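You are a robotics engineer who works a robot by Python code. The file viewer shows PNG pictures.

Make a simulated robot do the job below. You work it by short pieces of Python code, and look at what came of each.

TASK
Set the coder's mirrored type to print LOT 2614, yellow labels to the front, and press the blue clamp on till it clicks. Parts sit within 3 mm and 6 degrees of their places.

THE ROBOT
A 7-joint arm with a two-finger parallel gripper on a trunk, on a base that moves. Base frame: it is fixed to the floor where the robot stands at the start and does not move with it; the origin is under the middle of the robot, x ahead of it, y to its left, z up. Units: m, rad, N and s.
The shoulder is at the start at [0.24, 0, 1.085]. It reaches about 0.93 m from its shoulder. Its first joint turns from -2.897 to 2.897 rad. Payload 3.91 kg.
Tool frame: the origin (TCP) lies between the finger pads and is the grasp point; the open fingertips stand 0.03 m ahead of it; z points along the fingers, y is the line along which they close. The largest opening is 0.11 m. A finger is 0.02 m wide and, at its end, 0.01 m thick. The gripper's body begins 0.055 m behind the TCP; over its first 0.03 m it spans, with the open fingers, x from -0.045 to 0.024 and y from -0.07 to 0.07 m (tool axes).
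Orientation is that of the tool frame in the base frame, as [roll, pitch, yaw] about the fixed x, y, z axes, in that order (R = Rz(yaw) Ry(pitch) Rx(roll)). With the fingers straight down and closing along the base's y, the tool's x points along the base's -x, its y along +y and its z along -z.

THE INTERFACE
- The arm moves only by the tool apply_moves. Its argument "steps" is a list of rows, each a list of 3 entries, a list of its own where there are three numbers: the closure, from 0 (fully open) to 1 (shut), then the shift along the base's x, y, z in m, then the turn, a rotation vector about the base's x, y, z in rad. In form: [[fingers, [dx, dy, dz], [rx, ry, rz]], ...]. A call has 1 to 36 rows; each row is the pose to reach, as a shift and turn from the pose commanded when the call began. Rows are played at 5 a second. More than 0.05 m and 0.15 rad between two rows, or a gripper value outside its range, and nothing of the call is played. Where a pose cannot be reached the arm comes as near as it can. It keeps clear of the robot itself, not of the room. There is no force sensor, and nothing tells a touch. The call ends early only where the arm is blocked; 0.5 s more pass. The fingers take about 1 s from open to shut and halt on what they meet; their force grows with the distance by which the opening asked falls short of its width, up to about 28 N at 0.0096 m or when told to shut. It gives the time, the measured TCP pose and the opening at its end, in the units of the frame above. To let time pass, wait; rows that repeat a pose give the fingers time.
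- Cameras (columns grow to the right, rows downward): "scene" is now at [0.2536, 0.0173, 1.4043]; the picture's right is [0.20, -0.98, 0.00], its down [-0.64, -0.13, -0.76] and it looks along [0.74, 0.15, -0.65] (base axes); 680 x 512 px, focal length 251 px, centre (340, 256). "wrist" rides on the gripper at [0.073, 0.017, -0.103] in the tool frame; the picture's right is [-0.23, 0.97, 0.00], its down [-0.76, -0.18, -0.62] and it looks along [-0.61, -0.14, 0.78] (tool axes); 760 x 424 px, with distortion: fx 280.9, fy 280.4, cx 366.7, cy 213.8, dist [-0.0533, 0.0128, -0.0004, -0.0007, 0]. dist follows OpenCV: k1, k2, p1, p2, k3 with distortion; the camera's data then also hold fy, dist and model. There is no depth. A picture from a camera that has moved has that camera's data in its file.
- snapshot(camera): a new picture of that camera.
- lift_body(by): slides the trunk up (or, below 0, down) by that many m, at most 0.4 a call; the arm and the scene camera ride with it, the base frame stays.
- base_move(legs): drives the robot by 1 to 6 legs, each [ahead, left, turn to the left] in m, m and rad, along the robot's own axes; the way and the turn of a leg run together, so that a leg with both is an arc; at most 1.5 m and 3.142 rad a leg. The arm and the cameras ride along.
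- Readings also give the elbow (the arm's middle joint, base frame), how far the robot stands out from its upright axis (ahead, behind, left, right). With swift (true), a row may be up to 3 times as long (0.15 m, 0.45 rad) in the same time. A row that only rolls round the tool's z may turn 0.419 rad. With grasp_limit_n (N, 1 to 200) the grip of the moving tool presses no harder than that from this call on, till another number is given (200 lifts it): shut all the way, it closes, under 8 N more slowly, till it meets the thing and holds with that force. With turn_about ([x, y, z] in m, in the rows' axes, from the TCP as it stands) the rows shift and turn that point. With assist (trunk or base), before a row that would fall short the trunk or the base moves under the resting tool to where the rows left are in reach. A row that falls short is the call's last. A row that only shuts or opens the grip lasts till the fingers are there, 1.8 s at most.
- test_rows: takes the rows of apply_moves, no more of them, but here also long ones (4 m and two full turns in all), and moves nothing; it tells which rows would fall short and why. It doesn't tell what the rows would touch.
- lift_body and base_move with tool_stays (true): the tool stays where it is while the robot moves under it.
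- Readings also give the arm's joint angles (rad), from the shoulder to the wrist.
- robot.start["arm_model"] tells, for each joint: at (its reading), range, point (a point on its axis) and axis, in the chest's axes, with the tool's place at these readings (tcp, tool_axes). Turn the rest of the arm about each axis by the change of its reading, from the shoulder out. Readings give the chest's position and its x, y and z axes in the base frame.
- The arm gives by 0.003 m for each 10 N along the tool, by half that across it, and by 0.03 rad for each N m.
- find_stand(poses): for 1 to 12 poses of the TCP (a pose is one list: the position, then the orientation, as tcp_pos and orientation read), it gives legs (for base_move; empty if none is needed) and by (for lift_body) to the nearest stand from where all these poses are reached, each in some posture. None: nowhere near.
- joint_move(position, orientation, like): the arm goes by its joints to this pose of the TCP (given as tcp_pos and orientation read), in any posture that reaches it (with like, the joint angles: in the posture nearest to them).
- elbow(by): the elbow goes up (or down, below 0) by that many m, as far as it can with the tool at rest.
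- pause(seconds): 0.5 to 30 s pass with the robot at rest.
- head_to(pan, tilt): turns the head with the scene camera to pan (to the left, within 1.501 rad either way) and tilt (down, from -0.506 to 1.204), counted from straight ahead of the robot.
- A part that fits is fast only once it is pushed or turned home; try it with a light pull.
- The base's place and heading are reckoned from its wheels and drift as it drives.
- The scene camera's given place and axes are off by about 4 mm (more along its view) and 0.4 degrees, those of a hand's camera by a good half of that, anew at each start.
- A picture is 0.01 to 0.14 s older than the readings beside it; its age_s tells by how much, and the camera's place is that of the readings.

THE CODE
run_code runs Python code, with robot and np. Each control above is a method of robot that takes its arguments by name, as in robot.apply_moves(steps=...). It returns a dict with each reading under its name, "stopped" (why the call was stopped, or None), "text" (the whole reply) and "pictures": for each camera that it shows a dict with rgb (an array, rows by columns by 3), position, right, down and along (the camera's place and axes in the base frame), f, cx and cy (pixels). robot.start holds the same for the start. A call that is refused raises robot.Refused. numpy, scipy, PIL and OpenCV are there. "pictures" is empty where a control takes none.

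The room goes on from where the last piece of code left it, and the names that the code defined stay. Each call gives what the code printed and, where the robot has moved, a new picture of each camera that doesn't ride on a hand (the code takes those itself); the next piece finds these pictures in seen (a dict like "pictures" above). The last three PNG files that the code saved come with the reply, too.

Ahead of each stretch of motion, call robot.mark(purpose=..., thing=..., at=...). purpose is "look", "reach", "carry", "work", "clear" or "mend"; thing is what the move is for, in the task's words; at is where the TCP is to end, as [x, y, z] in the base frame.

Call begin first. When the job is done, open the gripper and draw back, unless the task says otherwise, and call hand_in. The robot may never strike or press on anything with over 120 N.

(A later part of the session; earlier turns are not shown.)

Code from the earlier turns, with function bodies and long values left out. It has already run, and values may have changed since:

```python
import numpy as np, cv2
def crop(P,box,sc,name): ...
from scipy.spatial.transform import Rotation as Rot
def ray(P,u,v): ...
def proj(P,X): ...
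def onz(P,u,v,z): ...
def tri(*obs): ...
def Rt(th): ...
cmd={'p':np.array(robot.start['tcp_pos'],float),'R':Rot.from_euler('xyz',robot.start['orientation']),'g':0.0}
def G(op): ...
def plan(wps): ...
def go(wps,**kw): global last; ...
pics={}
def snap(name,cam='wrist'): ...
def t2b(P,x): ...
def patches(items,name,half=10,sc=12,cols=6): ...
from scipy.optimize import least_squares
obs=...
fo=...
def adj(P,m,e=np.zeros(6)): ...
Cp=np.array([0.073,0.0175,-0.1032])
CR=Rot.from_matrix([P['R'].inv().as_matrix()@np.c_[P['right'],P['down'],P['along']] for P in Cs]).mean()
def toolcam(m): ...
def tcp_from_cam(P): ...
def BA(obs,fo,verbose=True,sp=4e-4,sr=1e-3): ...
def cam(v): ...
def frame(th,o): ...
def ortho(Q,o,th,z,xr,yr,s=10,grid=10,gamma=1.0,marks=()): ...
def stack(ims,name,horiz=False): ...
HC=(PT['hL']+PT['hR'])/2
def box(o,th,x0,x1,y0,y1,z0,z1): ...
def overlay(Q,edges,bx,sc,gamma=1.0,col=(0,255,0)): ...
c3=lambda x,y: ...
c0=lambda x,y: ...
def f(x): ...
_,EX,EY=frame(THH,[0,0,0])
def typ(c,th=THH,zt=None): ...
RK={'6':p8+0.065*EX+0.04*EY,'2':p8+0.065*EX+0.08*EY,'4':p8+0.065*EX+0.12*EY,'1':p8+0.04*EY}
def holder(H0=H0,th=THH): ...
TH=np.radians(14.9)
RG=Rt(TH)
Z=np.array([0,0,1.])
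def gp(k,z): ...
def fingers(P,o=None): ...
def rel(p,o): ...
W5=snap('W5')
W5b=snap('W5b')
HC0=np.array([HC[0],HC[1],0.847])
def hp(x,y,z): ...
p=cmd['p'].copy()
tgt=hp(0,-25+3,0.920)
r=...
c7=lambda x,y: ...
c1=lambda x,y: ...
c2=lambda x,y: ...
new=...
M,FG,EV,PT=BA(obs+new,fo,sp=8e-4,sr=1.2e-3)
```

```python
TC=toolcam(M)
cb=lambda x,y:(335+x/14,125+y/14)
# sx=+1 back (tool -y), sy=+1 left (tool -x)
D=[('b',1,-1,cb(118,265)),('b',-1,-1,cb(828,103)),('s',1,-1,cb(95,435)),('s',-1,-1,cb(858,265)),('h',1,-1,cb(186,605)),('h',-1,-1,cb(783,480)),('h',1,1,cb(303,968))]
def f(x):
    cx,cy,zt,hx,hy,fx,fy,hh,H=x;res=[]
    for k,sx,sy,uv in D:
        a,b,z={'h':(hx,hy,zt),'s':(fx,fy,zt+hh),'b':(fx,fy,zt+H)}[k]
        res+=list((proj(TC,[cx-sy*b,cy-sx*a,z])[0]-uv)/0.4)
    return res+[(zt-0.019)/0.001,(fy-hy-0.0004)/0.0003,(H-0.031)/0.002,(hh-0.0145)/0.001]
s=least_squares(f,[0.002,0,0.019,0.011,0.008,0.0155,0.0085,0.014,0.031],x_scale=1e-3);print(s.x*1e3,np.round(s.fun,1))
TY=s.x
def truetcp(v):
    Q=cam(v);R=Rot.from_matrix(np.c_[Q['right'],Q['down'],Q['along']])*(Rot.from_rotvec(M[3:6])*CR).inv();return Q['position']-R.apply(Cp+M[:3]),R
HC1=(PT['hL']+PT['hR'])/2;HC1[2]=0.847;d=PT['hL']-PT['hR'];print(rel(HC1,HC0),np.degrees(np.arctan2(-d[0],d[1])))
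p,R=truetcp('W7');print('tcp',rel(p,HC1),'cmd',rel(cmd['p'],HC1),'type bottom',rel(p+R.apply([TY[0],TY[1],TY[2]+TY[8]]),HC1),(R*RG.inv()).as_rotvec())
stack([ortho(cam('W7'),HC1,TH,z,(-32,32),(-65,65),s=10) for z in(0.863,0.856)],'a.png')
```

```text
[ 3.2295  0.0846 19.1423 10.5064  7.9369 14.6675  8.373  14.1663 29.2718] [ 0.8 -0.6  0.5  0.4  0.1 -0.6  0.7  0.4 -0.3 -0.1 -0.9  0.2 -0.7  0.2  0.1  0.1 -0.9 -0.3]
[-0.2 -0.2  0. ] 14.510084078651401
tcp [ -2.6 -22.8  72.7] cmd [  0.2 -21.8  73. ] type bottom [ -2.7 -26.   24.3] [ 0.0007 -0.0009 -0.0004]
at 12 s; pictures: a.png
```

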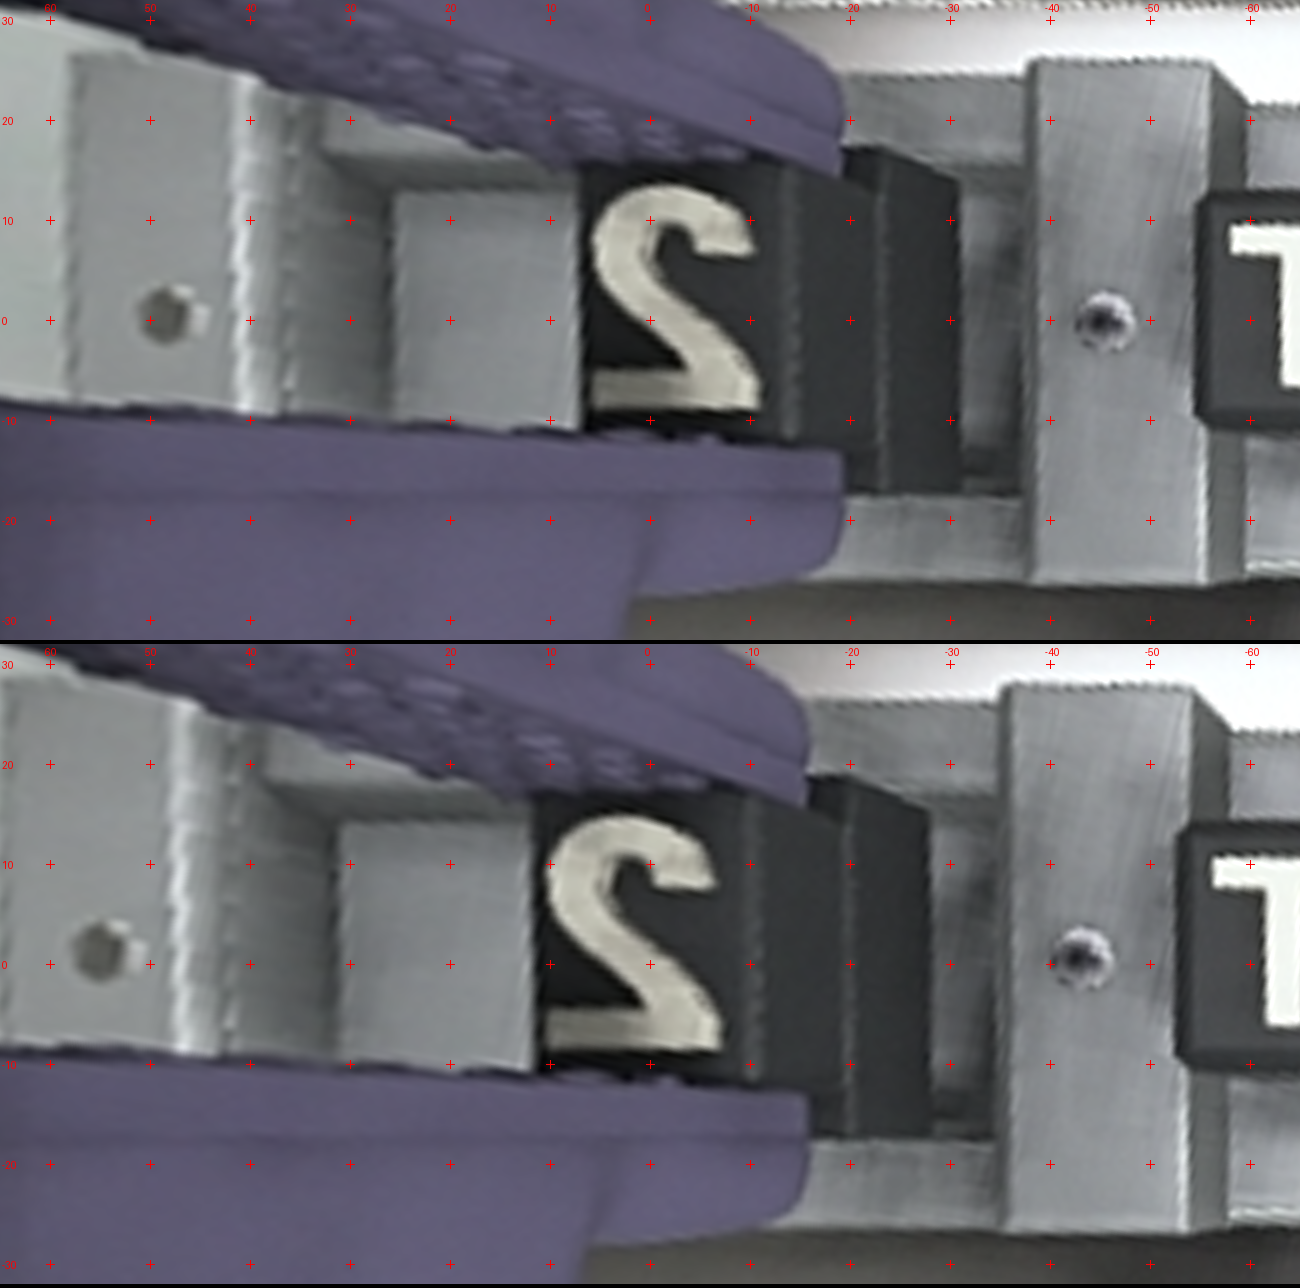

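```python
TH=np.radians(14.7);RG=Rt(TH);_,EX,EY=frame(TH,[0,0,0]);HC0=HC1.copy()
def dmove(dx,dy,dz): return cmd['p']+(EX*dx+EY*dy+Z*dz)/1e3
REF={n:PT[n].copy() for n in PT}
def holder(): return box(HC0,TH,-26,26,37.3,56,0,16)+box(HC0,TH,-26,26,-56,-37.3,0,16)+box(HC0,TH,17,26,-37.3,37.3,0,9)+box(HC0,TH,-26,-17,-37.3,37.3,0,9)
def track(v,ref,names,half=7,search=6):
    # find reference points in view v by warping a patch of view ref over the point's own level
    out=[]
    for n in names:
        X=REF[n];Q=adj(pics[v],M);Qr=cam(ref);u0=proj(Q,X)[0]
        if not(half+search<u0[0]<760-half-search and half+search<u0[1]<424-half-search):continue
        s=4;g=(np.arange(2*half*s)+.5)/s-half
        uu,vv=np.meshgrid(u0[0]+g,u0[1]+g)
        K=np.array([[Q['f'],0,Q['cx']],[0,Q['fy'],Q['cy']],[0,0,1]])
        xy=cv2.undistortPoints(np.c_[uu.ravel(),vv.ravel()][:,None,:],K,np.array(Q['dist']))[:,0]
        d=Q['along']+xy[:,:1]*Q['right']+xy[:,1:]*Q['down'];Xw=Q['position']+d*((X[2]-Q['position'][2])/d[:,2:])
        uv=(proj(Qr,Xw)-.5).reshape(2*half*s,2*half*s,2).astype(np.float32)
        T=cv2.remap(cv2.cvtColor(Qr['rgb'],cv2.COLOR_RGB2GRAY),uv[...,0],uv[...,1],cv2.INTER_CUBIC)
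        g2=(np.arange(2*(half+search)*s)+.5)/s-half-search;uu,vv=np.meshgrid(u0[0]+g2-.5,u0[1]+g2-.5)
        I=cv2.remap(cv2.cvtColor(Q['rgb'],cv2.COLOR_RGB2GRAY),uu.astype(np.float32),vv.astype(np.float32),cv2.INTER_CUBIC)
        c=cv2.matchTemplate(I,T,cv2.TM_CCOEFF_NORMED);_,mx,_,l=cv2.minMaxLoc(c)
        u=u0+np.array(l)/s-search;out.append((n,u[0],u[1],mx))
    return out
def locate(v,pts,show=True):
    def f(e):
        Q=adj(pics[v],M,e)
        return np.r_[np.ravel([(proj(Q,REF[n])[0]-[a,b])/0.4 for n,a,b,*_ in pts]),e[:3]/0.001,e[3:]/0.0015]
    s=least_squares(f,np.zeros(6),x_scale=1e-3,loss='soft_l1');EV[v]=np.r_[s.x,0]
    if show:print(v,[(p[0],round(p[3],2) if len(p)>3 else '') for p in pts],'res',np.round(s.fun[:-6]*.4,1),'e',np.round(s.x*1e3,1))
    p,R=truetcp(v);print('  tcp',rel(p,HC0),'read',rel(pics[v]['tcp'],HC0),'cmd',rel(cmd['p'],HC0),'rot',np.round((R*RG.inv()).as_rotvec(),4))
    return p,R
def held(v,ty=None):
    ty=TY if ty is None else ty
    p,R=truetcp(v);c=p+R.apply([ty[0],0,ty[2]]);print('  type top',rel(c,HC0),'bottom',rel(p+R.apply([ty[0],0,ty[2]+0.030]),HC0));return c
def typ(c,th=None):
    th=TH if th is None else th
    return box(c,th,-10.8,10.8,-8.3,8.3,-14,0)+box(c,th,-15,15,-8.8,8.8,-30,-14)
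r=go([(dmove(2.5,-0.7,-5),RG,None,0.01),(dmove(2.5,-0.7,-12),None,None,0.01)])
W8=snap('W8');pts=track('W8','W7',['hR','hL','O','Tb','Tl','bRbl','bRfl','fl','pFL']);locate('W8',[p for p in pts if p[3]>0.8]);c=held('W8')
overlay(cam('W8'),holder()+typ(c),(290,50,450,270),6,0.7).save('b.png')
```

```text
2 rows; stopped None tcp [0.835, 0.0772, 0.9082] err mm [-0.1 -1.   0.2] rot err [ 0.0007 -0.0025  0.0032] open 0.0207 t 12.7
W8 [('hR', 0.91), ('hL', 0.89), ('O', 0.94), ('Tb', 0.99), ('Tl', 0.99), ('bRbl', 0.98), ('bRfl', 0.99), ('fl', 0.98), ('pFL', 0.97)] res [-0.   0.   0.2  0.1 -0.1  0.2  0.  -0.1  0.1  0.1 -0.3 -0.3  0.2 -0.  -0.1  0.1 -0.1 -0.1] e [-1.1 -0.1  0.3 -0.1 -0.1 -0. ]
  tcp [  1.3 -23.4  61.5] read [  2.5 -23.5  61.2] cmd [  2.8 -22.5  61. ] rot [ 0.0021 -0.0016  0.0035]
  type top [  1.4 -26.6  42.3] bottom [  1.4 -26.6  12.3]
at 13 s; pictures: scene, b.png
```

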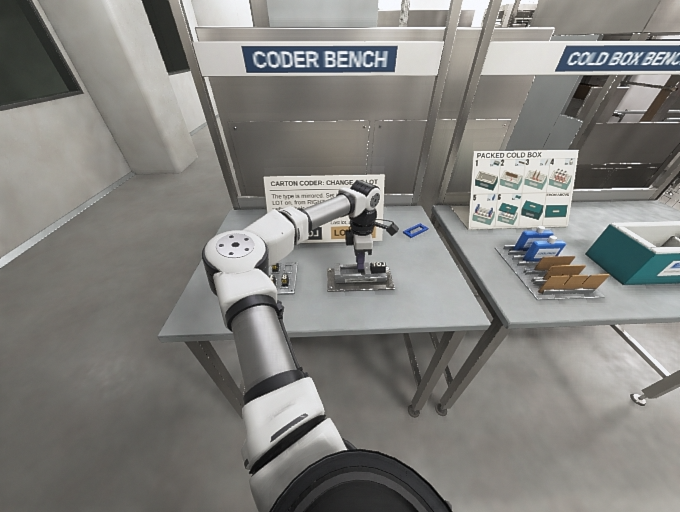

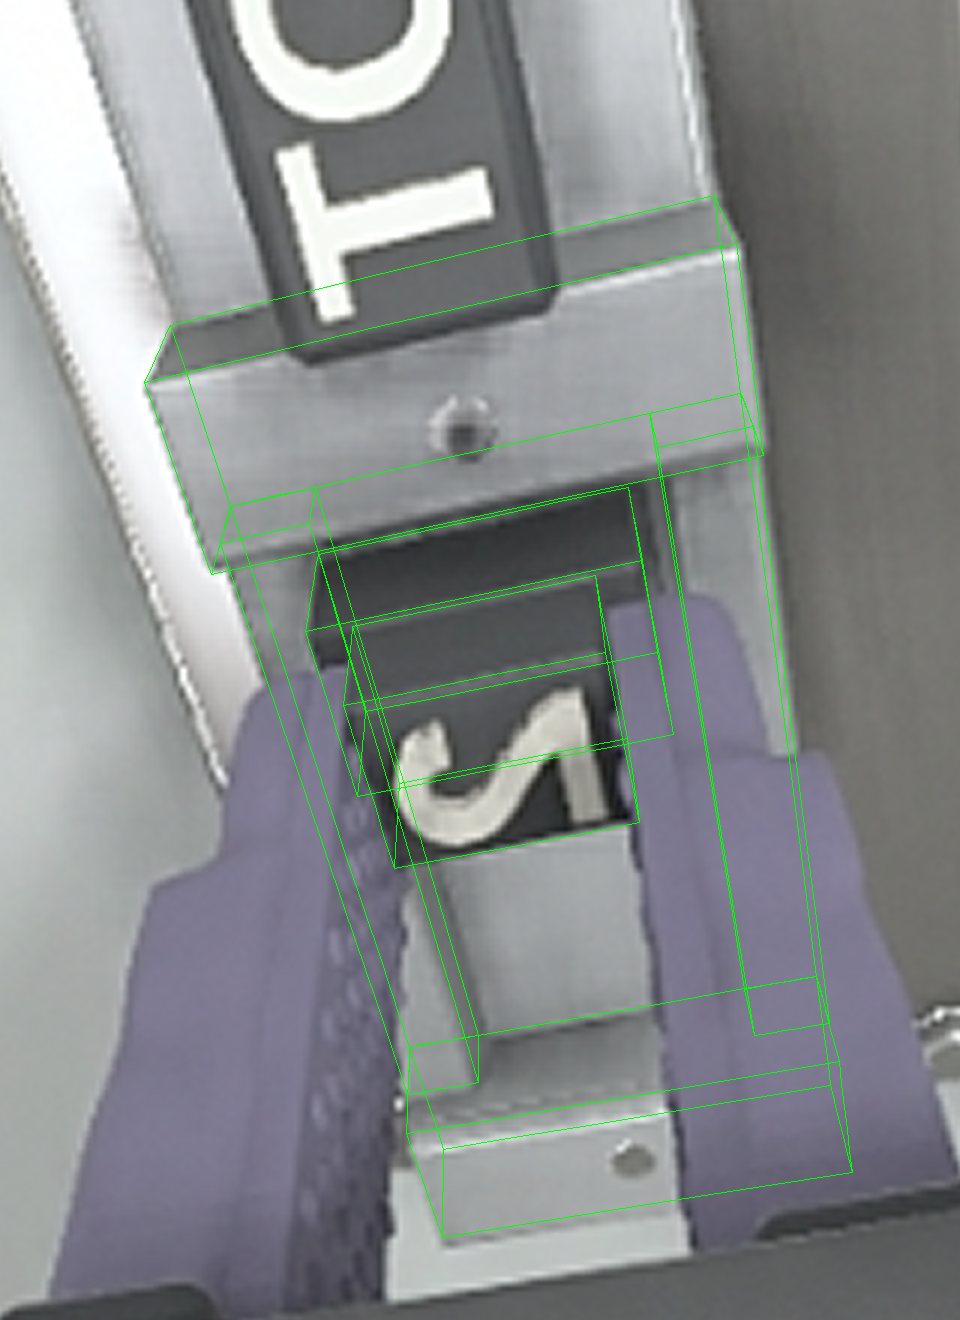

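```python
r=go([(dmove(-1.2,-0.2,-4),None,None,0.01),(dmove(-1.2,-0.7,-9),None,None,0.01),(dmove(-1.2,-1.6,-12.6),None,None,0.01)])
NM=['hR','hL','O','Tb','Tl','bRbl','bRfl','fl','pFL']
W9=snap('W9');pts=track('W9','W8',NM);locate('W9',[p for p in pts if p[3]>0.8]);c=held('W9')
stack([overlay(cam('W9'),holder()+typ(c),(300,70,440,250),5,0.7),overlay(cam('W9'),[],(300,70,440,250),5,0.7)],'b.png',True)
```

```text
3 rows; stopped None tcp [0.8339, 0.076, 0.8989] err mm [-0.5 -0.4  3.5] rot err [ 0.0007 -0.0025  0.0032] open 0.0207 t 13.5
W9 [('hR', 0.87), ('O', 0.9), ('Tb', 0.99), ('Tl', 0.99), ('bRbl', 0.97), ('bRfl', 0.99), ('fl', 0.97), ('pFL', 0.95)] res [-0.2  0.   0.3  0.2  0.  -0.1 -0.3  0.3 -0.  -0.5  0.  -0.2  0.2 -0.1  0.3  0.1] e [-0.7  0.  -0.7 -0.3  0.4  0.6]
  tcp [  0.  -23.4  50.4] read [  1.1 -24.3  51.9] cmd [  1.6 -24.1  48.4] rot [-0.0007 -0.0008  0.0041]
  type top [  0.  -26.7  31.3] bottom [  0.1 -26.7   1.3]
at 14 s; pictures: scene, b.png
```

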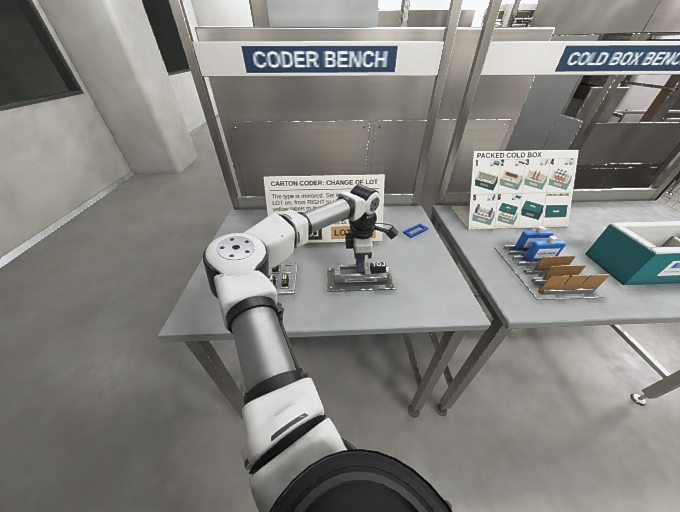

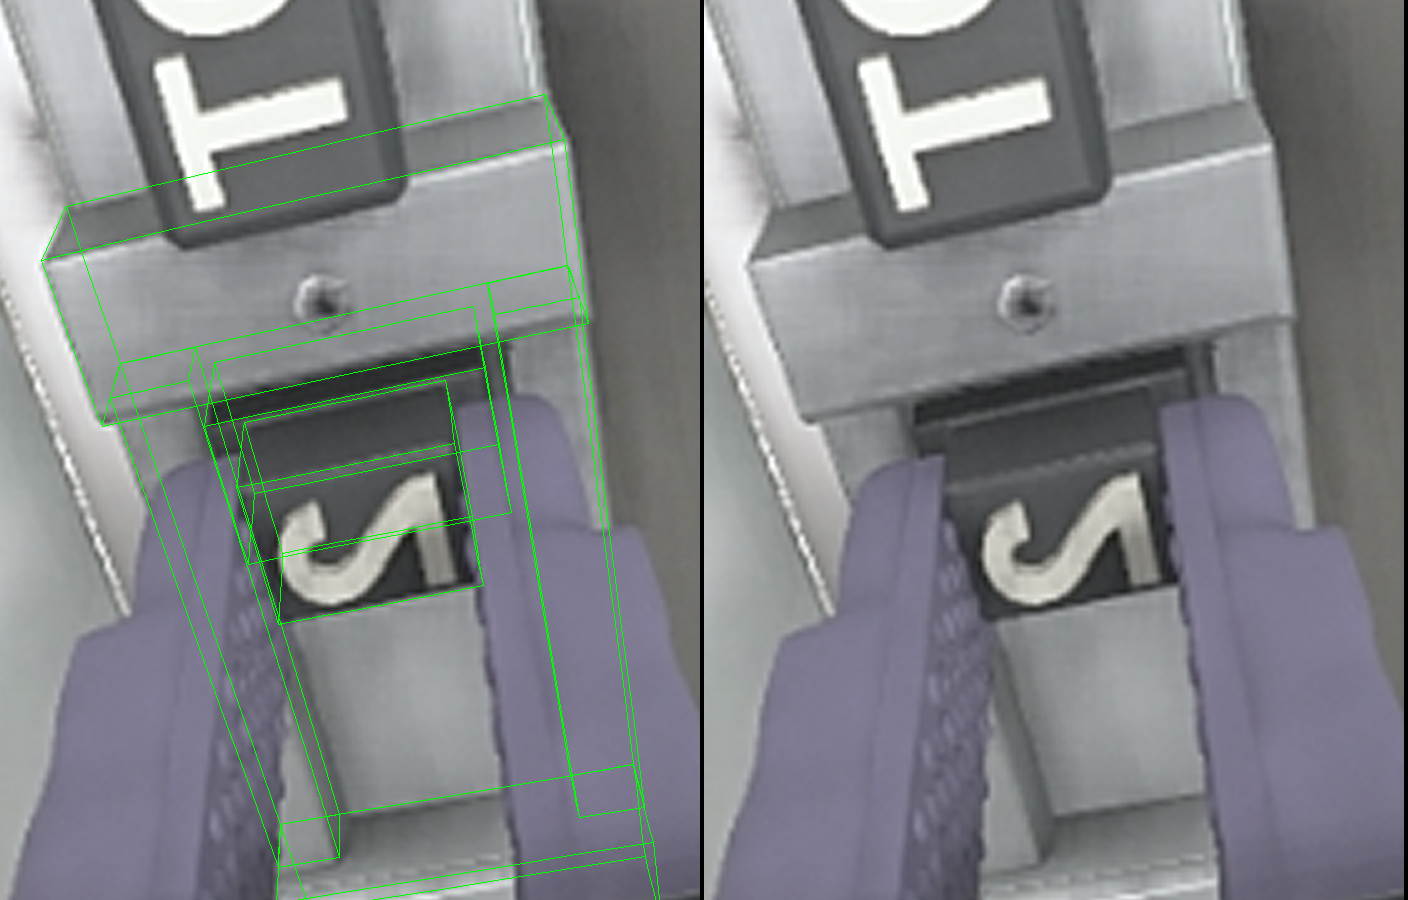

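```python
r=go([(dmove(0,-2.0,0.8),None,None,0.01)])
W10=snap('W10');pts=track('W10','W9',NM);locate('W10',[p for p in pts if p[3]>0.8]);c=held('W10')
stack([overlay(cam('W10'),holder()+typ(c),(300,70,440,250),5,0.7),overlay(cam('W10'),[],(300,70,440,250),5,0.7)],'b.png',True)
```

```text
1 rows; stopped None tcp [0.8337, 0.075, 0.8982] err mm [-1.2  0.5  2. ] rot err [ 0.0007 -0.0025  0.0032] open 0.0207 t 14.0
W10 [('hR', 0.91), ('hL', 0.9), ('O', 0.91), ('Tb', 0.99), ('Tl', 0.99), ('bRbl', 0.98), ('bRfl', 0.99), ('fl', 0.99), ('pFL', 0.98)] res [ 0.2  0.1  0.1  0.1 -0.   0.1 -0.1 -0.   0.1  0.1 -0.1 -0.2 -0.1 -0.2 -0.1 -0.   0.1 -0.2] e [-1.9 -0.4 -1.2 -0.3 -0.1  0.3]
  tcp [ -0.  -24.7  50.5] read [  0.6 -25.3  51.2] cmd [  1.6 -26.1  49.2] rot [ 0.0013 -0.0007  0.004 ]
  type top [ -0.  -27.9  31.4] bottom [  0.  -27.9   1.4]
at 14 s; pictures: scene, b.png
```

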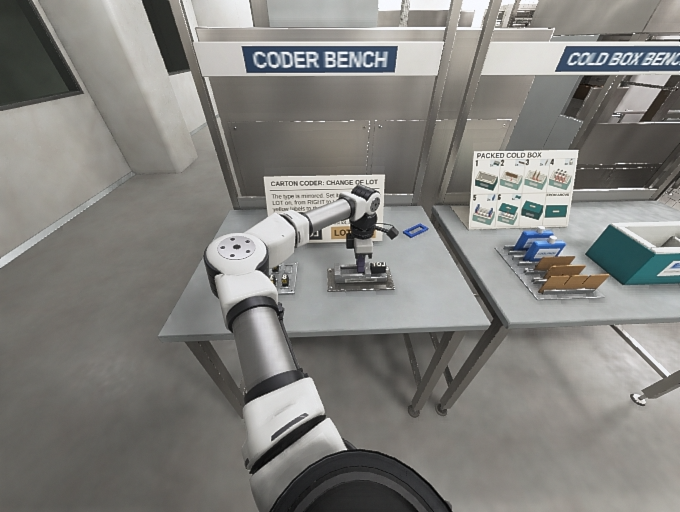

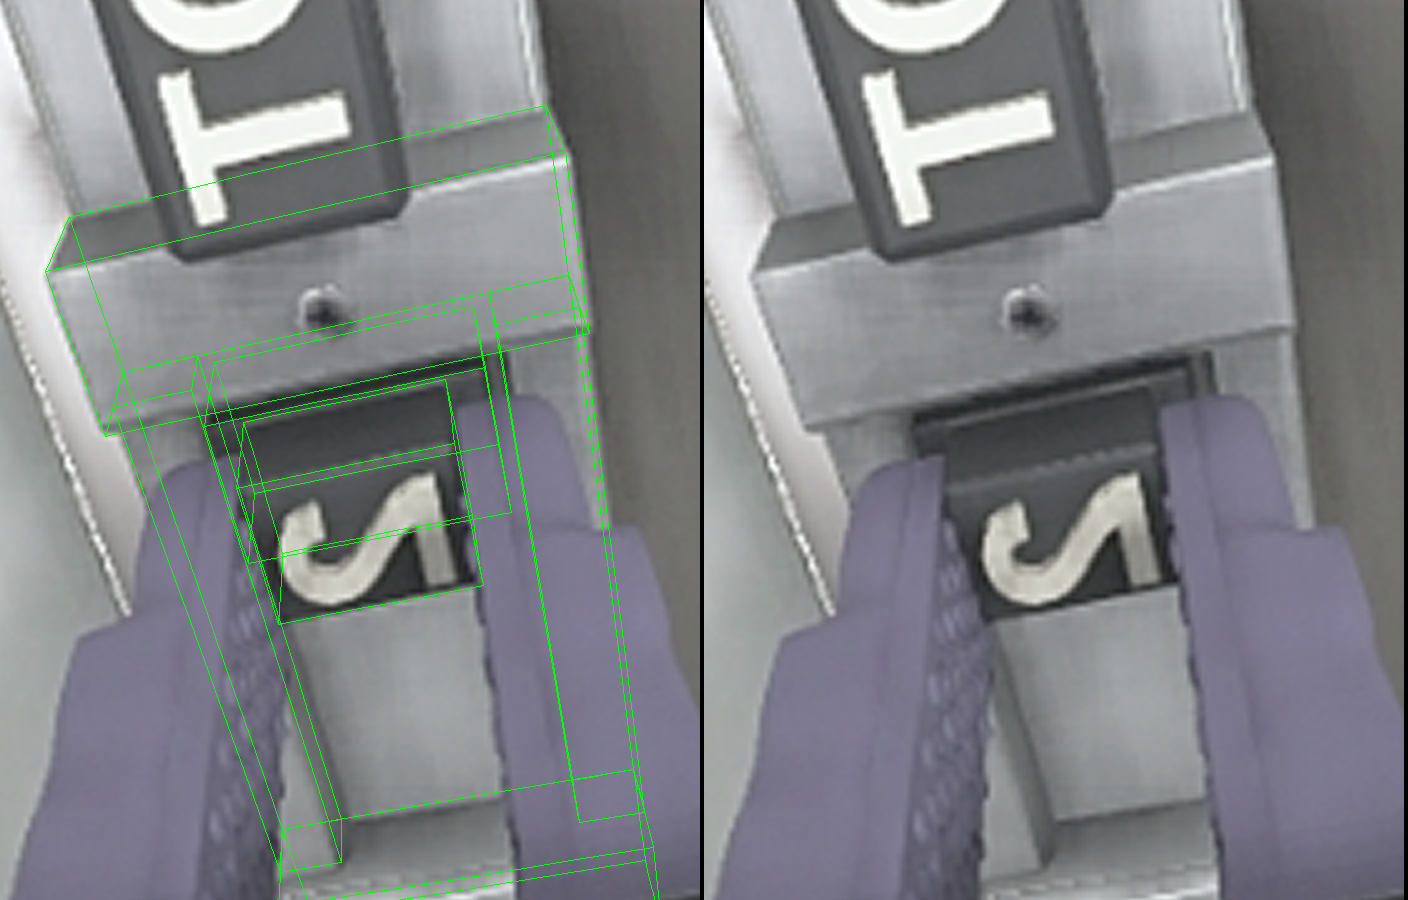

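```python
robot.mark(purpose='clear',thing='type 2',at=dmove(0,0,25).tolist())
r=go([(None,None,G(0.034),0.01)])
W11=snap('W11');pts=track('W11','W10',NM);locate('W11',[p for p in pts if p[3]>0.8])
c2=HC0+(-27.9*EY+31.4*Z)/1e3
stack([overlay(cam('W11'),holder()+typ(c2),(300,70,440,250),5,0.7),overlay(cam('W11'),[],(300,70,440,250),5,0.7)],'b.png',True)
robot.mark(purpose='reach',thing='type 6',at=gp('6',0.8765).tolist())
p=cmd['p'].copy();h=gp('6',0.897)+0.001*EX
r=go([(p+0.018*Z,None,None,0.02),(p+0.032*Z+0.02*EY,None,G(0.036),0.04),(h+0.025*Z-0.03*EY,None,None,0.048),(h+0.012*Z-0.005*EY,None,None,0.04),(h,None,None,0.02)])
W12=snap('W12');print(rel(tcp_from_cam(W12)[0],RK['6']),rel(W12['tcp'],RK['6']),rel(cmd['p'],RK['6']))
ortho(cam('W12'),RK['6'],TH,RK['6'][2]+0.0005,(-25,25),(-60,55),s=12,gamma=0.6,marks=[(-10.5,10.5,y-8,y+8) for y in(-40,0,40)]).save('a.png')
```

```text
1 rows; stopped None tcp [0.835, 0.0734, 0.8963] err mm [ 0.1 -1.1  0.1] rot err [ 0.0023 -0.001  -0.0008] open 0.0338 t 14.8
W11 [('hR', 0.86), ('O', 0.91), ('Tb', 1.0), ('Tl', 0.99), ('bRbl', 0.95), ('bRfl', 0.95), ('fl', 0.98)] res [-0.2 -0.1  0.1  0.   0.  -0.1 -0.  -0.1  0.1  0.2  0.   0.4 -0.  -0.3] e [-0.6 -0.  -0.5 -0.1  0.  -0.3]
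  tcp [ -0.1 -26.7  49.2] read [  1.5 -27.1  49.3] cmd [  1.6 -26.1  49.2] rot [ 0.0035 -0.0021 -0.0008]
9 rows; stopped None tcp [0.8034, 0.3544, 0.8976] err mm [-2.2 -1.1  0.6] rot err [-0.0008 -0.0008 -0.0048] open 0.036 t 17.1
[-0.5  1.3 38.7] [-1.4  2.5 39.7] [ 1.   3.  39.1]
at 17 s; pictures: scene, b.png, a.png
```

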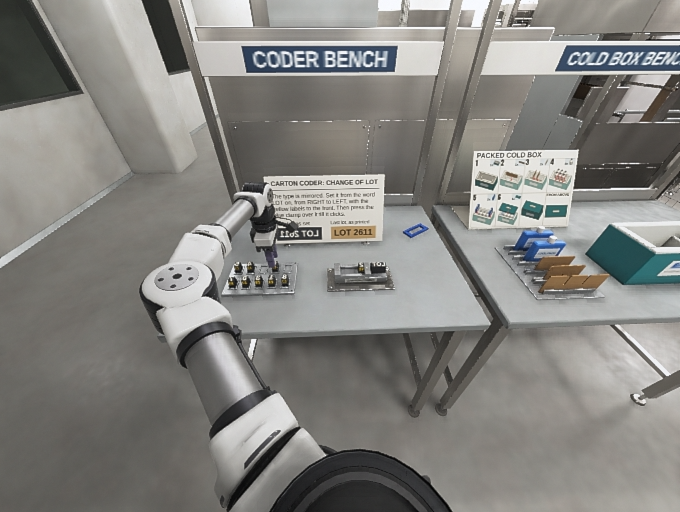

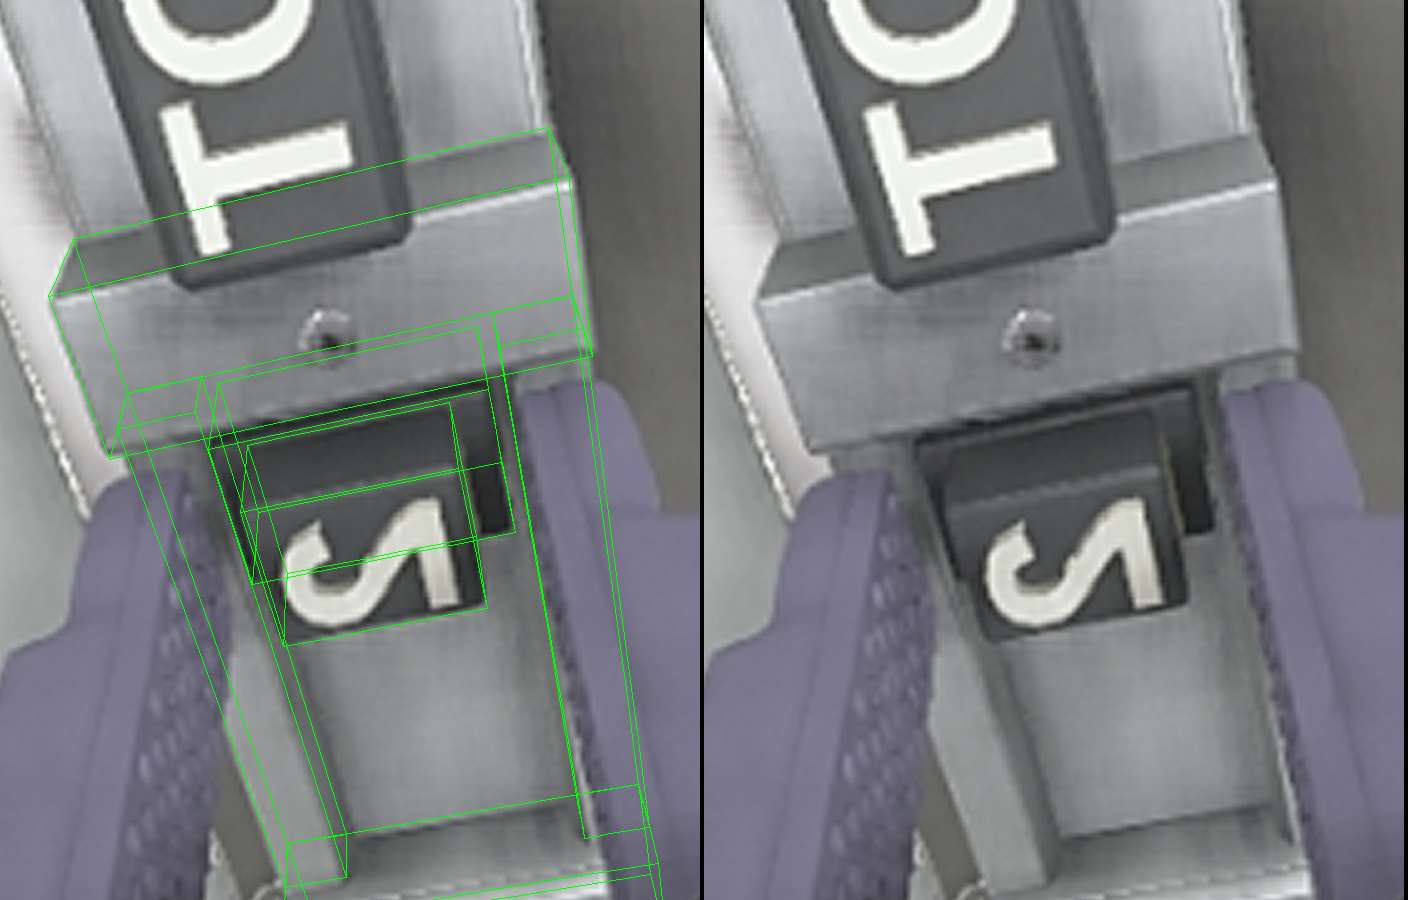

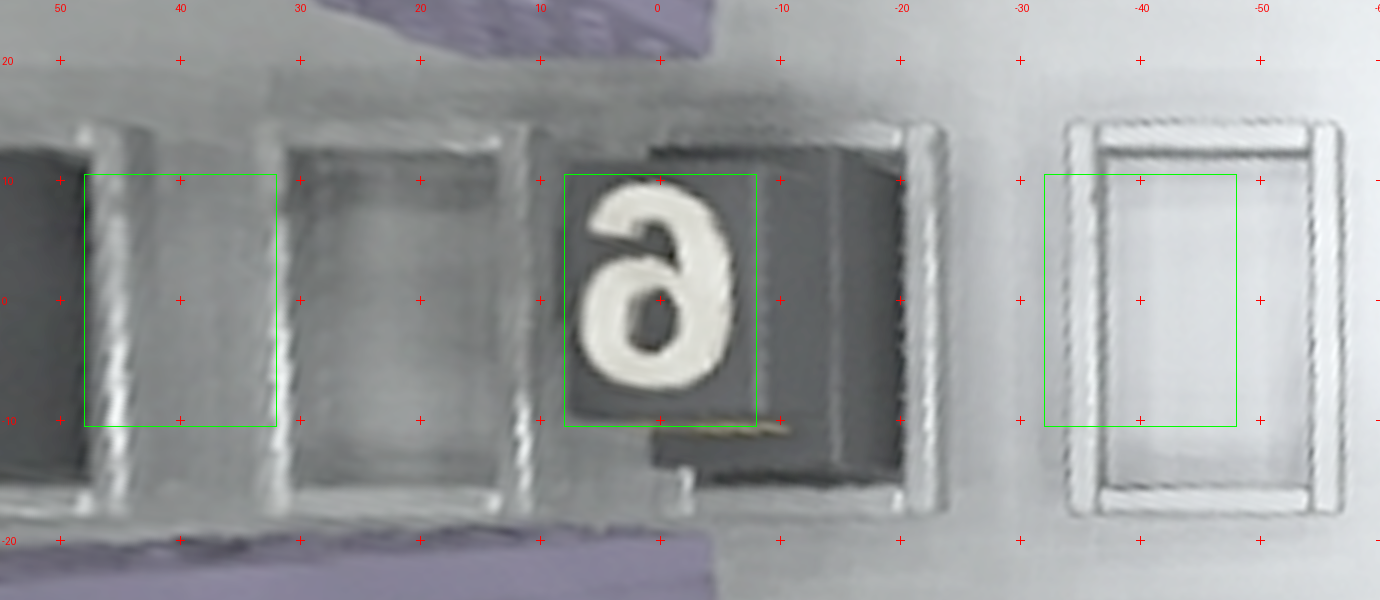

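```python
def pick(k,dx,dy,n):
    p=dmove(dx,dy,0);p[2]=0.8765
    r=go([(p,None,G(0.032),0.012),(None,None,G(0.012),0.01)])
    P=snap(n);return r
def carry(k,y,n):
    p=cmd['p'].copy();tgt=hp(1.6,y,0.932)
    robot.mark(purpose='carry',thing='type '+k,at=hp(0,y,0.8975).tolist())
    r=go([(p+0.015*Z,None,None,0.02),(p+0.048*Z,None,None,0.04),(p+0.064*Z-0.03*EY,None,None,0.045),(tgt+0.03*EY+0.008*Z,None,None,0.048),(tgt+0.006*EY+0.002*Z,None,None,0.04),(tgt-0.012*Z,None,None,0.02)])
    return snap(n)
def fit_held(v,ref='W7'):
    # shift of the held type in the picture against the first one, from the edges of its near face
    stack([overlay(TCimg(v),typ_tool(TY),(335,120,410,200),9,0.5),overlay(TCimg(v),[],(335,120,410,200),9,0.5)],'a.png',True)
def TCimg(v): Q=dict(TC);Q['rgb']=pics[v]['rgb'];return Q
def typ_tool(ty):
    E=[]
    for a,b in typ([0,0,0],0):
        E.append(tuple(np.array([ty[0]-q[1],-q[0],ty[2]-q[2]]) for q in(a,b)))
    return E
r=pick('6',0.7,0.5,'W13')
if 0.018<r['opening']<0.024:
    carry('6',-10+3.2+3.5,'W14')
    pts=track('W14','W7',NM);locate('W14',[p for p in pts if p[3]>0.85]);c=held('W14');fit_held('W14')
    overlay(cam('W14'),holder()+typ(c)+typ(c2),(290,50,450,250),6,0.7).save('b.png')
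```

```text
3 rows; stopped None tcp [0.8034, 0.3556, 0.8768] err mm [-2.8 -0.5  0.3] rot err [-0.0011  0.0003 -0.0048] open 0.0211 t 18.5
10 rows; stopped None tcp [0.83, 0.0955, 0.9211] err mm [ 0.9 -1.   1.1] rot err [-0.0011  0.0003 -0.0048] open 0.0208 t 21.1
W14 [('hR', 0.85), ('hL', 0.89), ('Tb', 0.99), ('Tl', 0.99), ('bRbl', 0.94), ('bRfl', 0.98), ('pFL', 0.94)] res [-0.1  0.1  0.1 -0.3  0.1 -0.2 -0.1 -0.9  0.1  0.4 -0.   0.6 -0.2  0.2] e [-0.8  0.2  0.4  0.5  0.1 -0.4]
  tcp [ 2.3 -5.1 75.2] read [ 2.3 -4.5 74.1] cmd [ 1.6 -3.3 73. ] rot [-0.0015 -0.0001 -0.0039]
  type top [ 2.3 -8.3 56.1] bottom [ 2.3 -8.4 26.1]
at 21 s; pictures: scene, a.png, b.png
```

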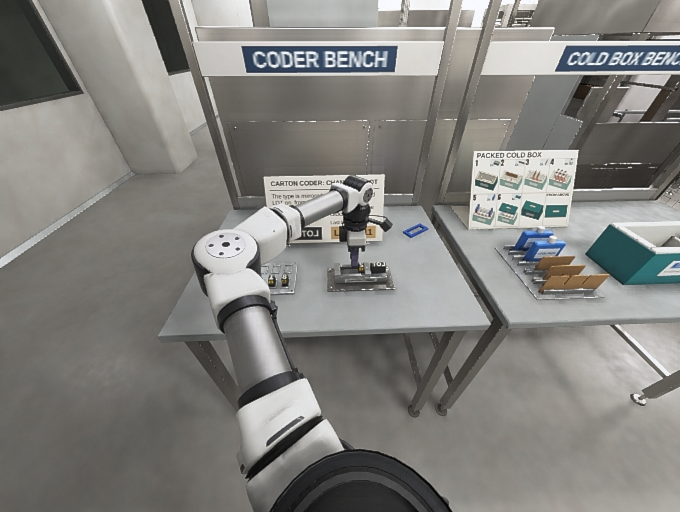

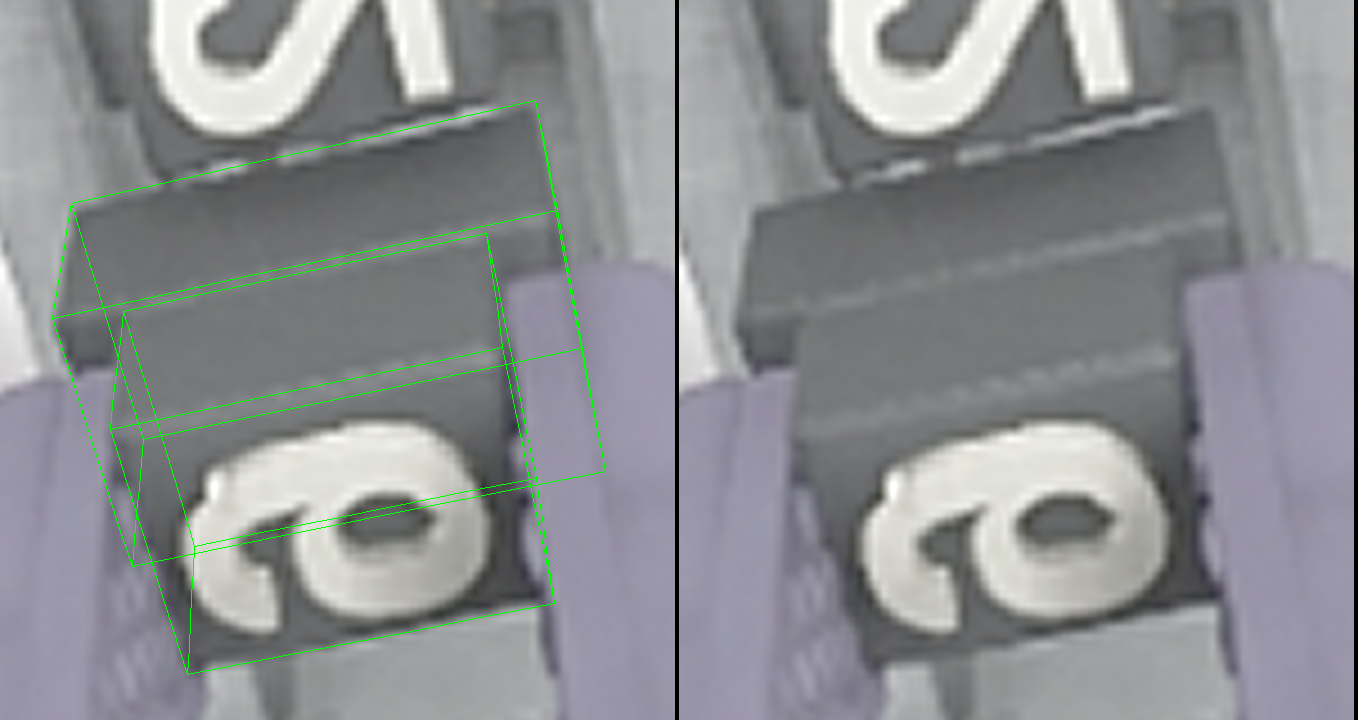

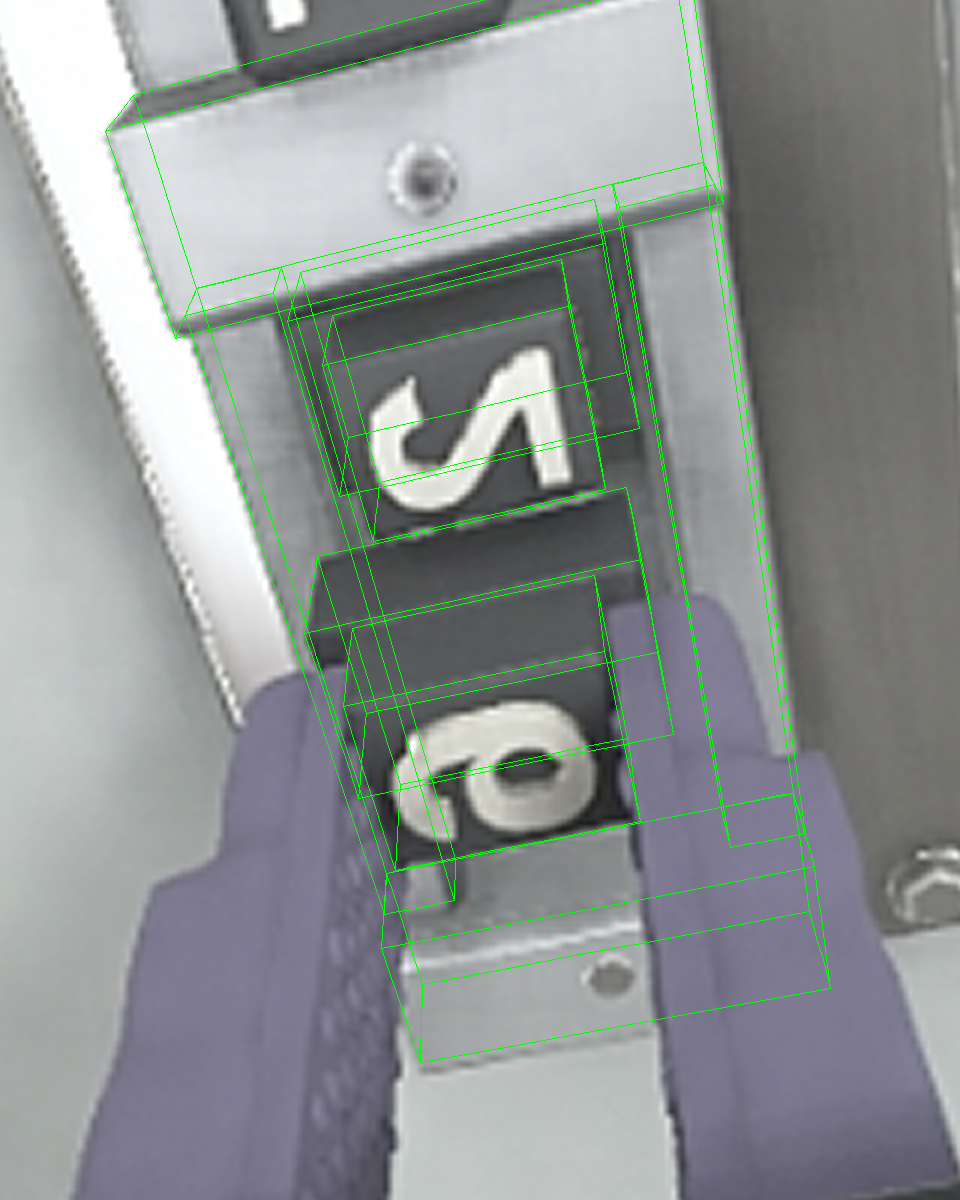

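```python
def look(n,ref,others,names=None,bx=(290,50,450,250),thr=0.85):
    snap(n);pts=track(n,ref,names or NM);locate(n,[p for p in pts if p[3]>thr]);c=held(n)
    stack([overlay(cam(n),holder()+typ(c)+sum([typ(o) for o in others],[]),bx,4.6,0.7),overlay(cam(n),[],bx,4.6,0.7)],'b.png',True);return c
r=go([(dmove(-1.8,0.4,-7),None,None,0.01),(dmove(-1.8,0.4,-13.5),None,None,0.01)])
c=look('W15','W14',[c2])
```

```text
2 rows; stopped None tcp [0.8287, 0.0969, 0.9082] err mm [1.5 0.5 1.7] rot err [-0.0001  0.0006 -0.0048] open 0.0208 t 21.8
W15 [('hR', 0.86), ('hL', 0.89), ('Tb', 0.99), ('Tl', 0.99), ('bRbl', 0.97), ('bRfl', 0.99), ('pFL', 0.97)] res [-0.2 -0.4  0.1  0.1 -0.1  0.1 -0.   0.1  0.3 -0.2  0.   0.1  0.1  0. ] e [-0.2 -0.4 -0.2 -0.   0.4  0.4]
  tcp [-0.9 -2.9 60.8] read [ 1.4 -2.8 61.2] cmd [-0.2 -2.9 59.5] rot [ 0.0009 -0.0005 -0.0034]
  type top [-0.9 -6.2 41.6] bottom [-0.9 -6.1 11.6]
at 22 s; pictures: scene, b.png
```

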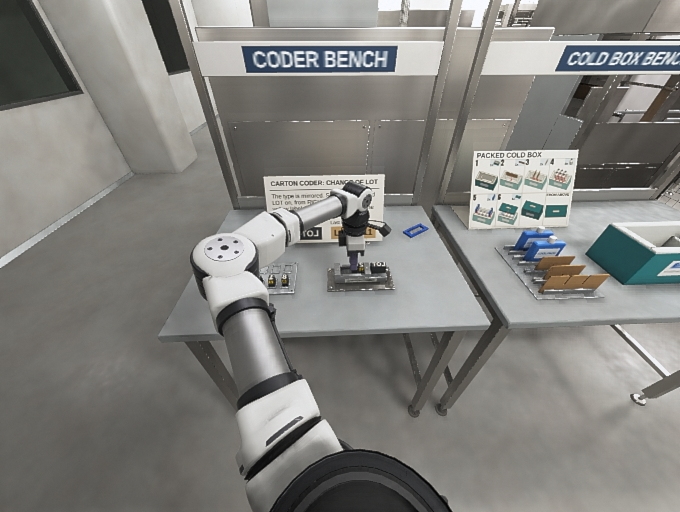

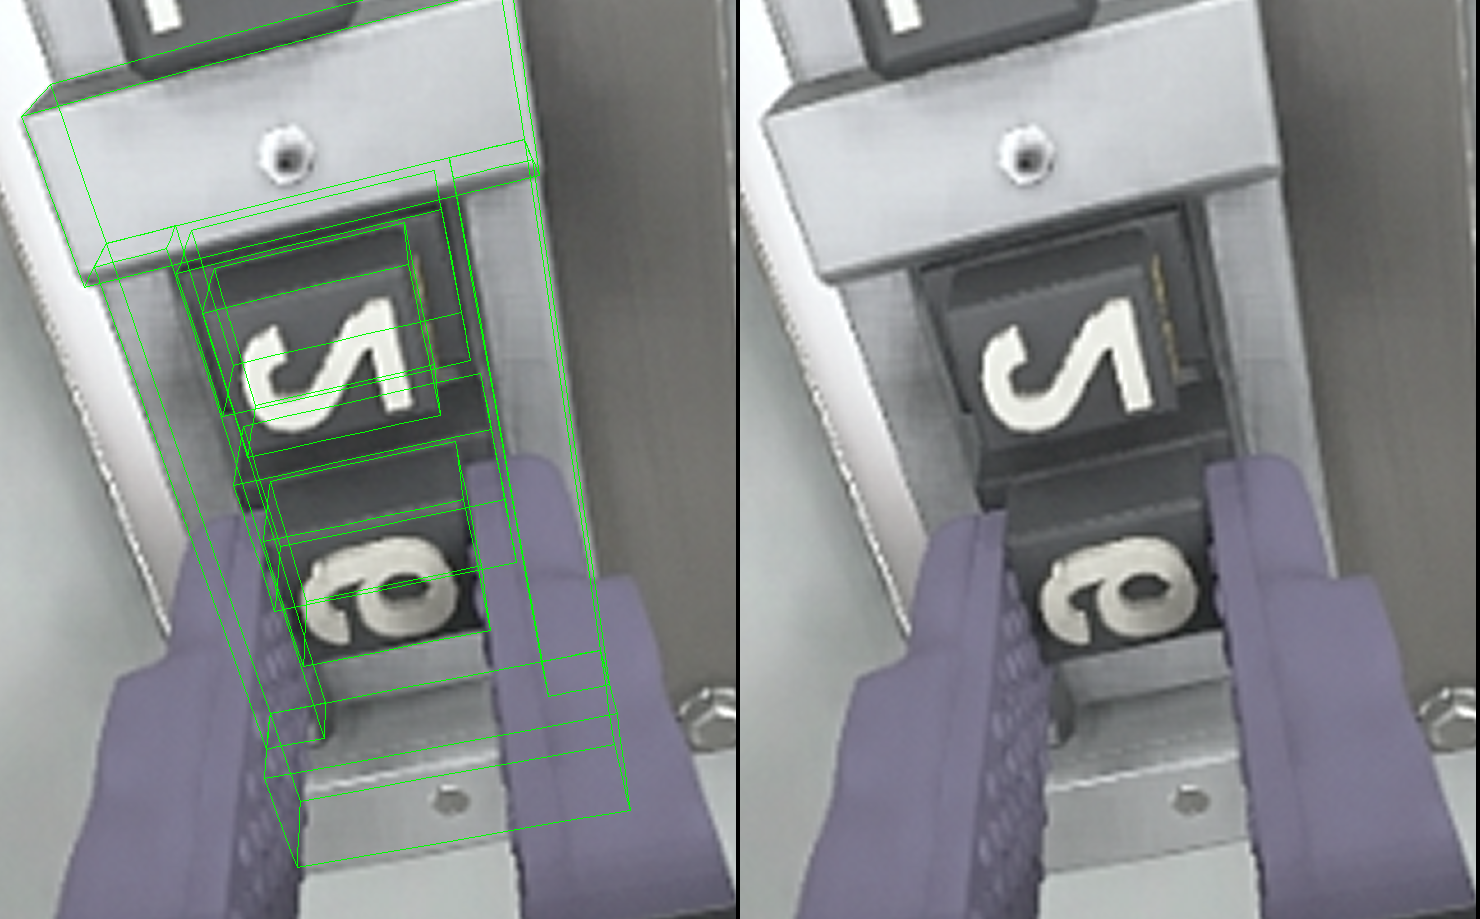

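```python
r=go([(dmove(0.8,-1.5,-4),None,None,0.01),(dmove(0.8,-3.2,-8.3),None,None,0.01),(dmove(0.8,-4.3,-10),None,None,0.01)])
c=look('W16','W15',[c2])
```

```text
3 rows; stopped None tcp [0.8296, 0.0927, 0.8991] err mm [0.5 0.2 2.6] rot err [ 0.0008  0.0008 -0.0038] open 0.0208 t 22.7
W16 [('hR', 0.91), ('hL', 0.88), ('Tb', 0.99), ('Tl', 0.99), ('bRbl', 0.98), ('bRfl', 0.99), ('pFL', 0.98)] res [ 0.2  0.3  0.2  0.3 -0.1 -0.1 -0.1  0.4 -0.1 -0.4  0.  -0.2  0.1 -0.3] e [-1.1 -0.3  0.5 -0.4  0.   0.8]
  tcp [-0.2 -6.9 51.8] read [ 1.2 -7.1 52.1] cmd [ 0.6 -7.2 49.5] rot [ 0.0026  0.0003 -0.0028]
  type top [ -0.2 -10.1  32.6] bottom [ -0.2 -10.    2.6]
at 23 s; pictures: scene, b.png
```

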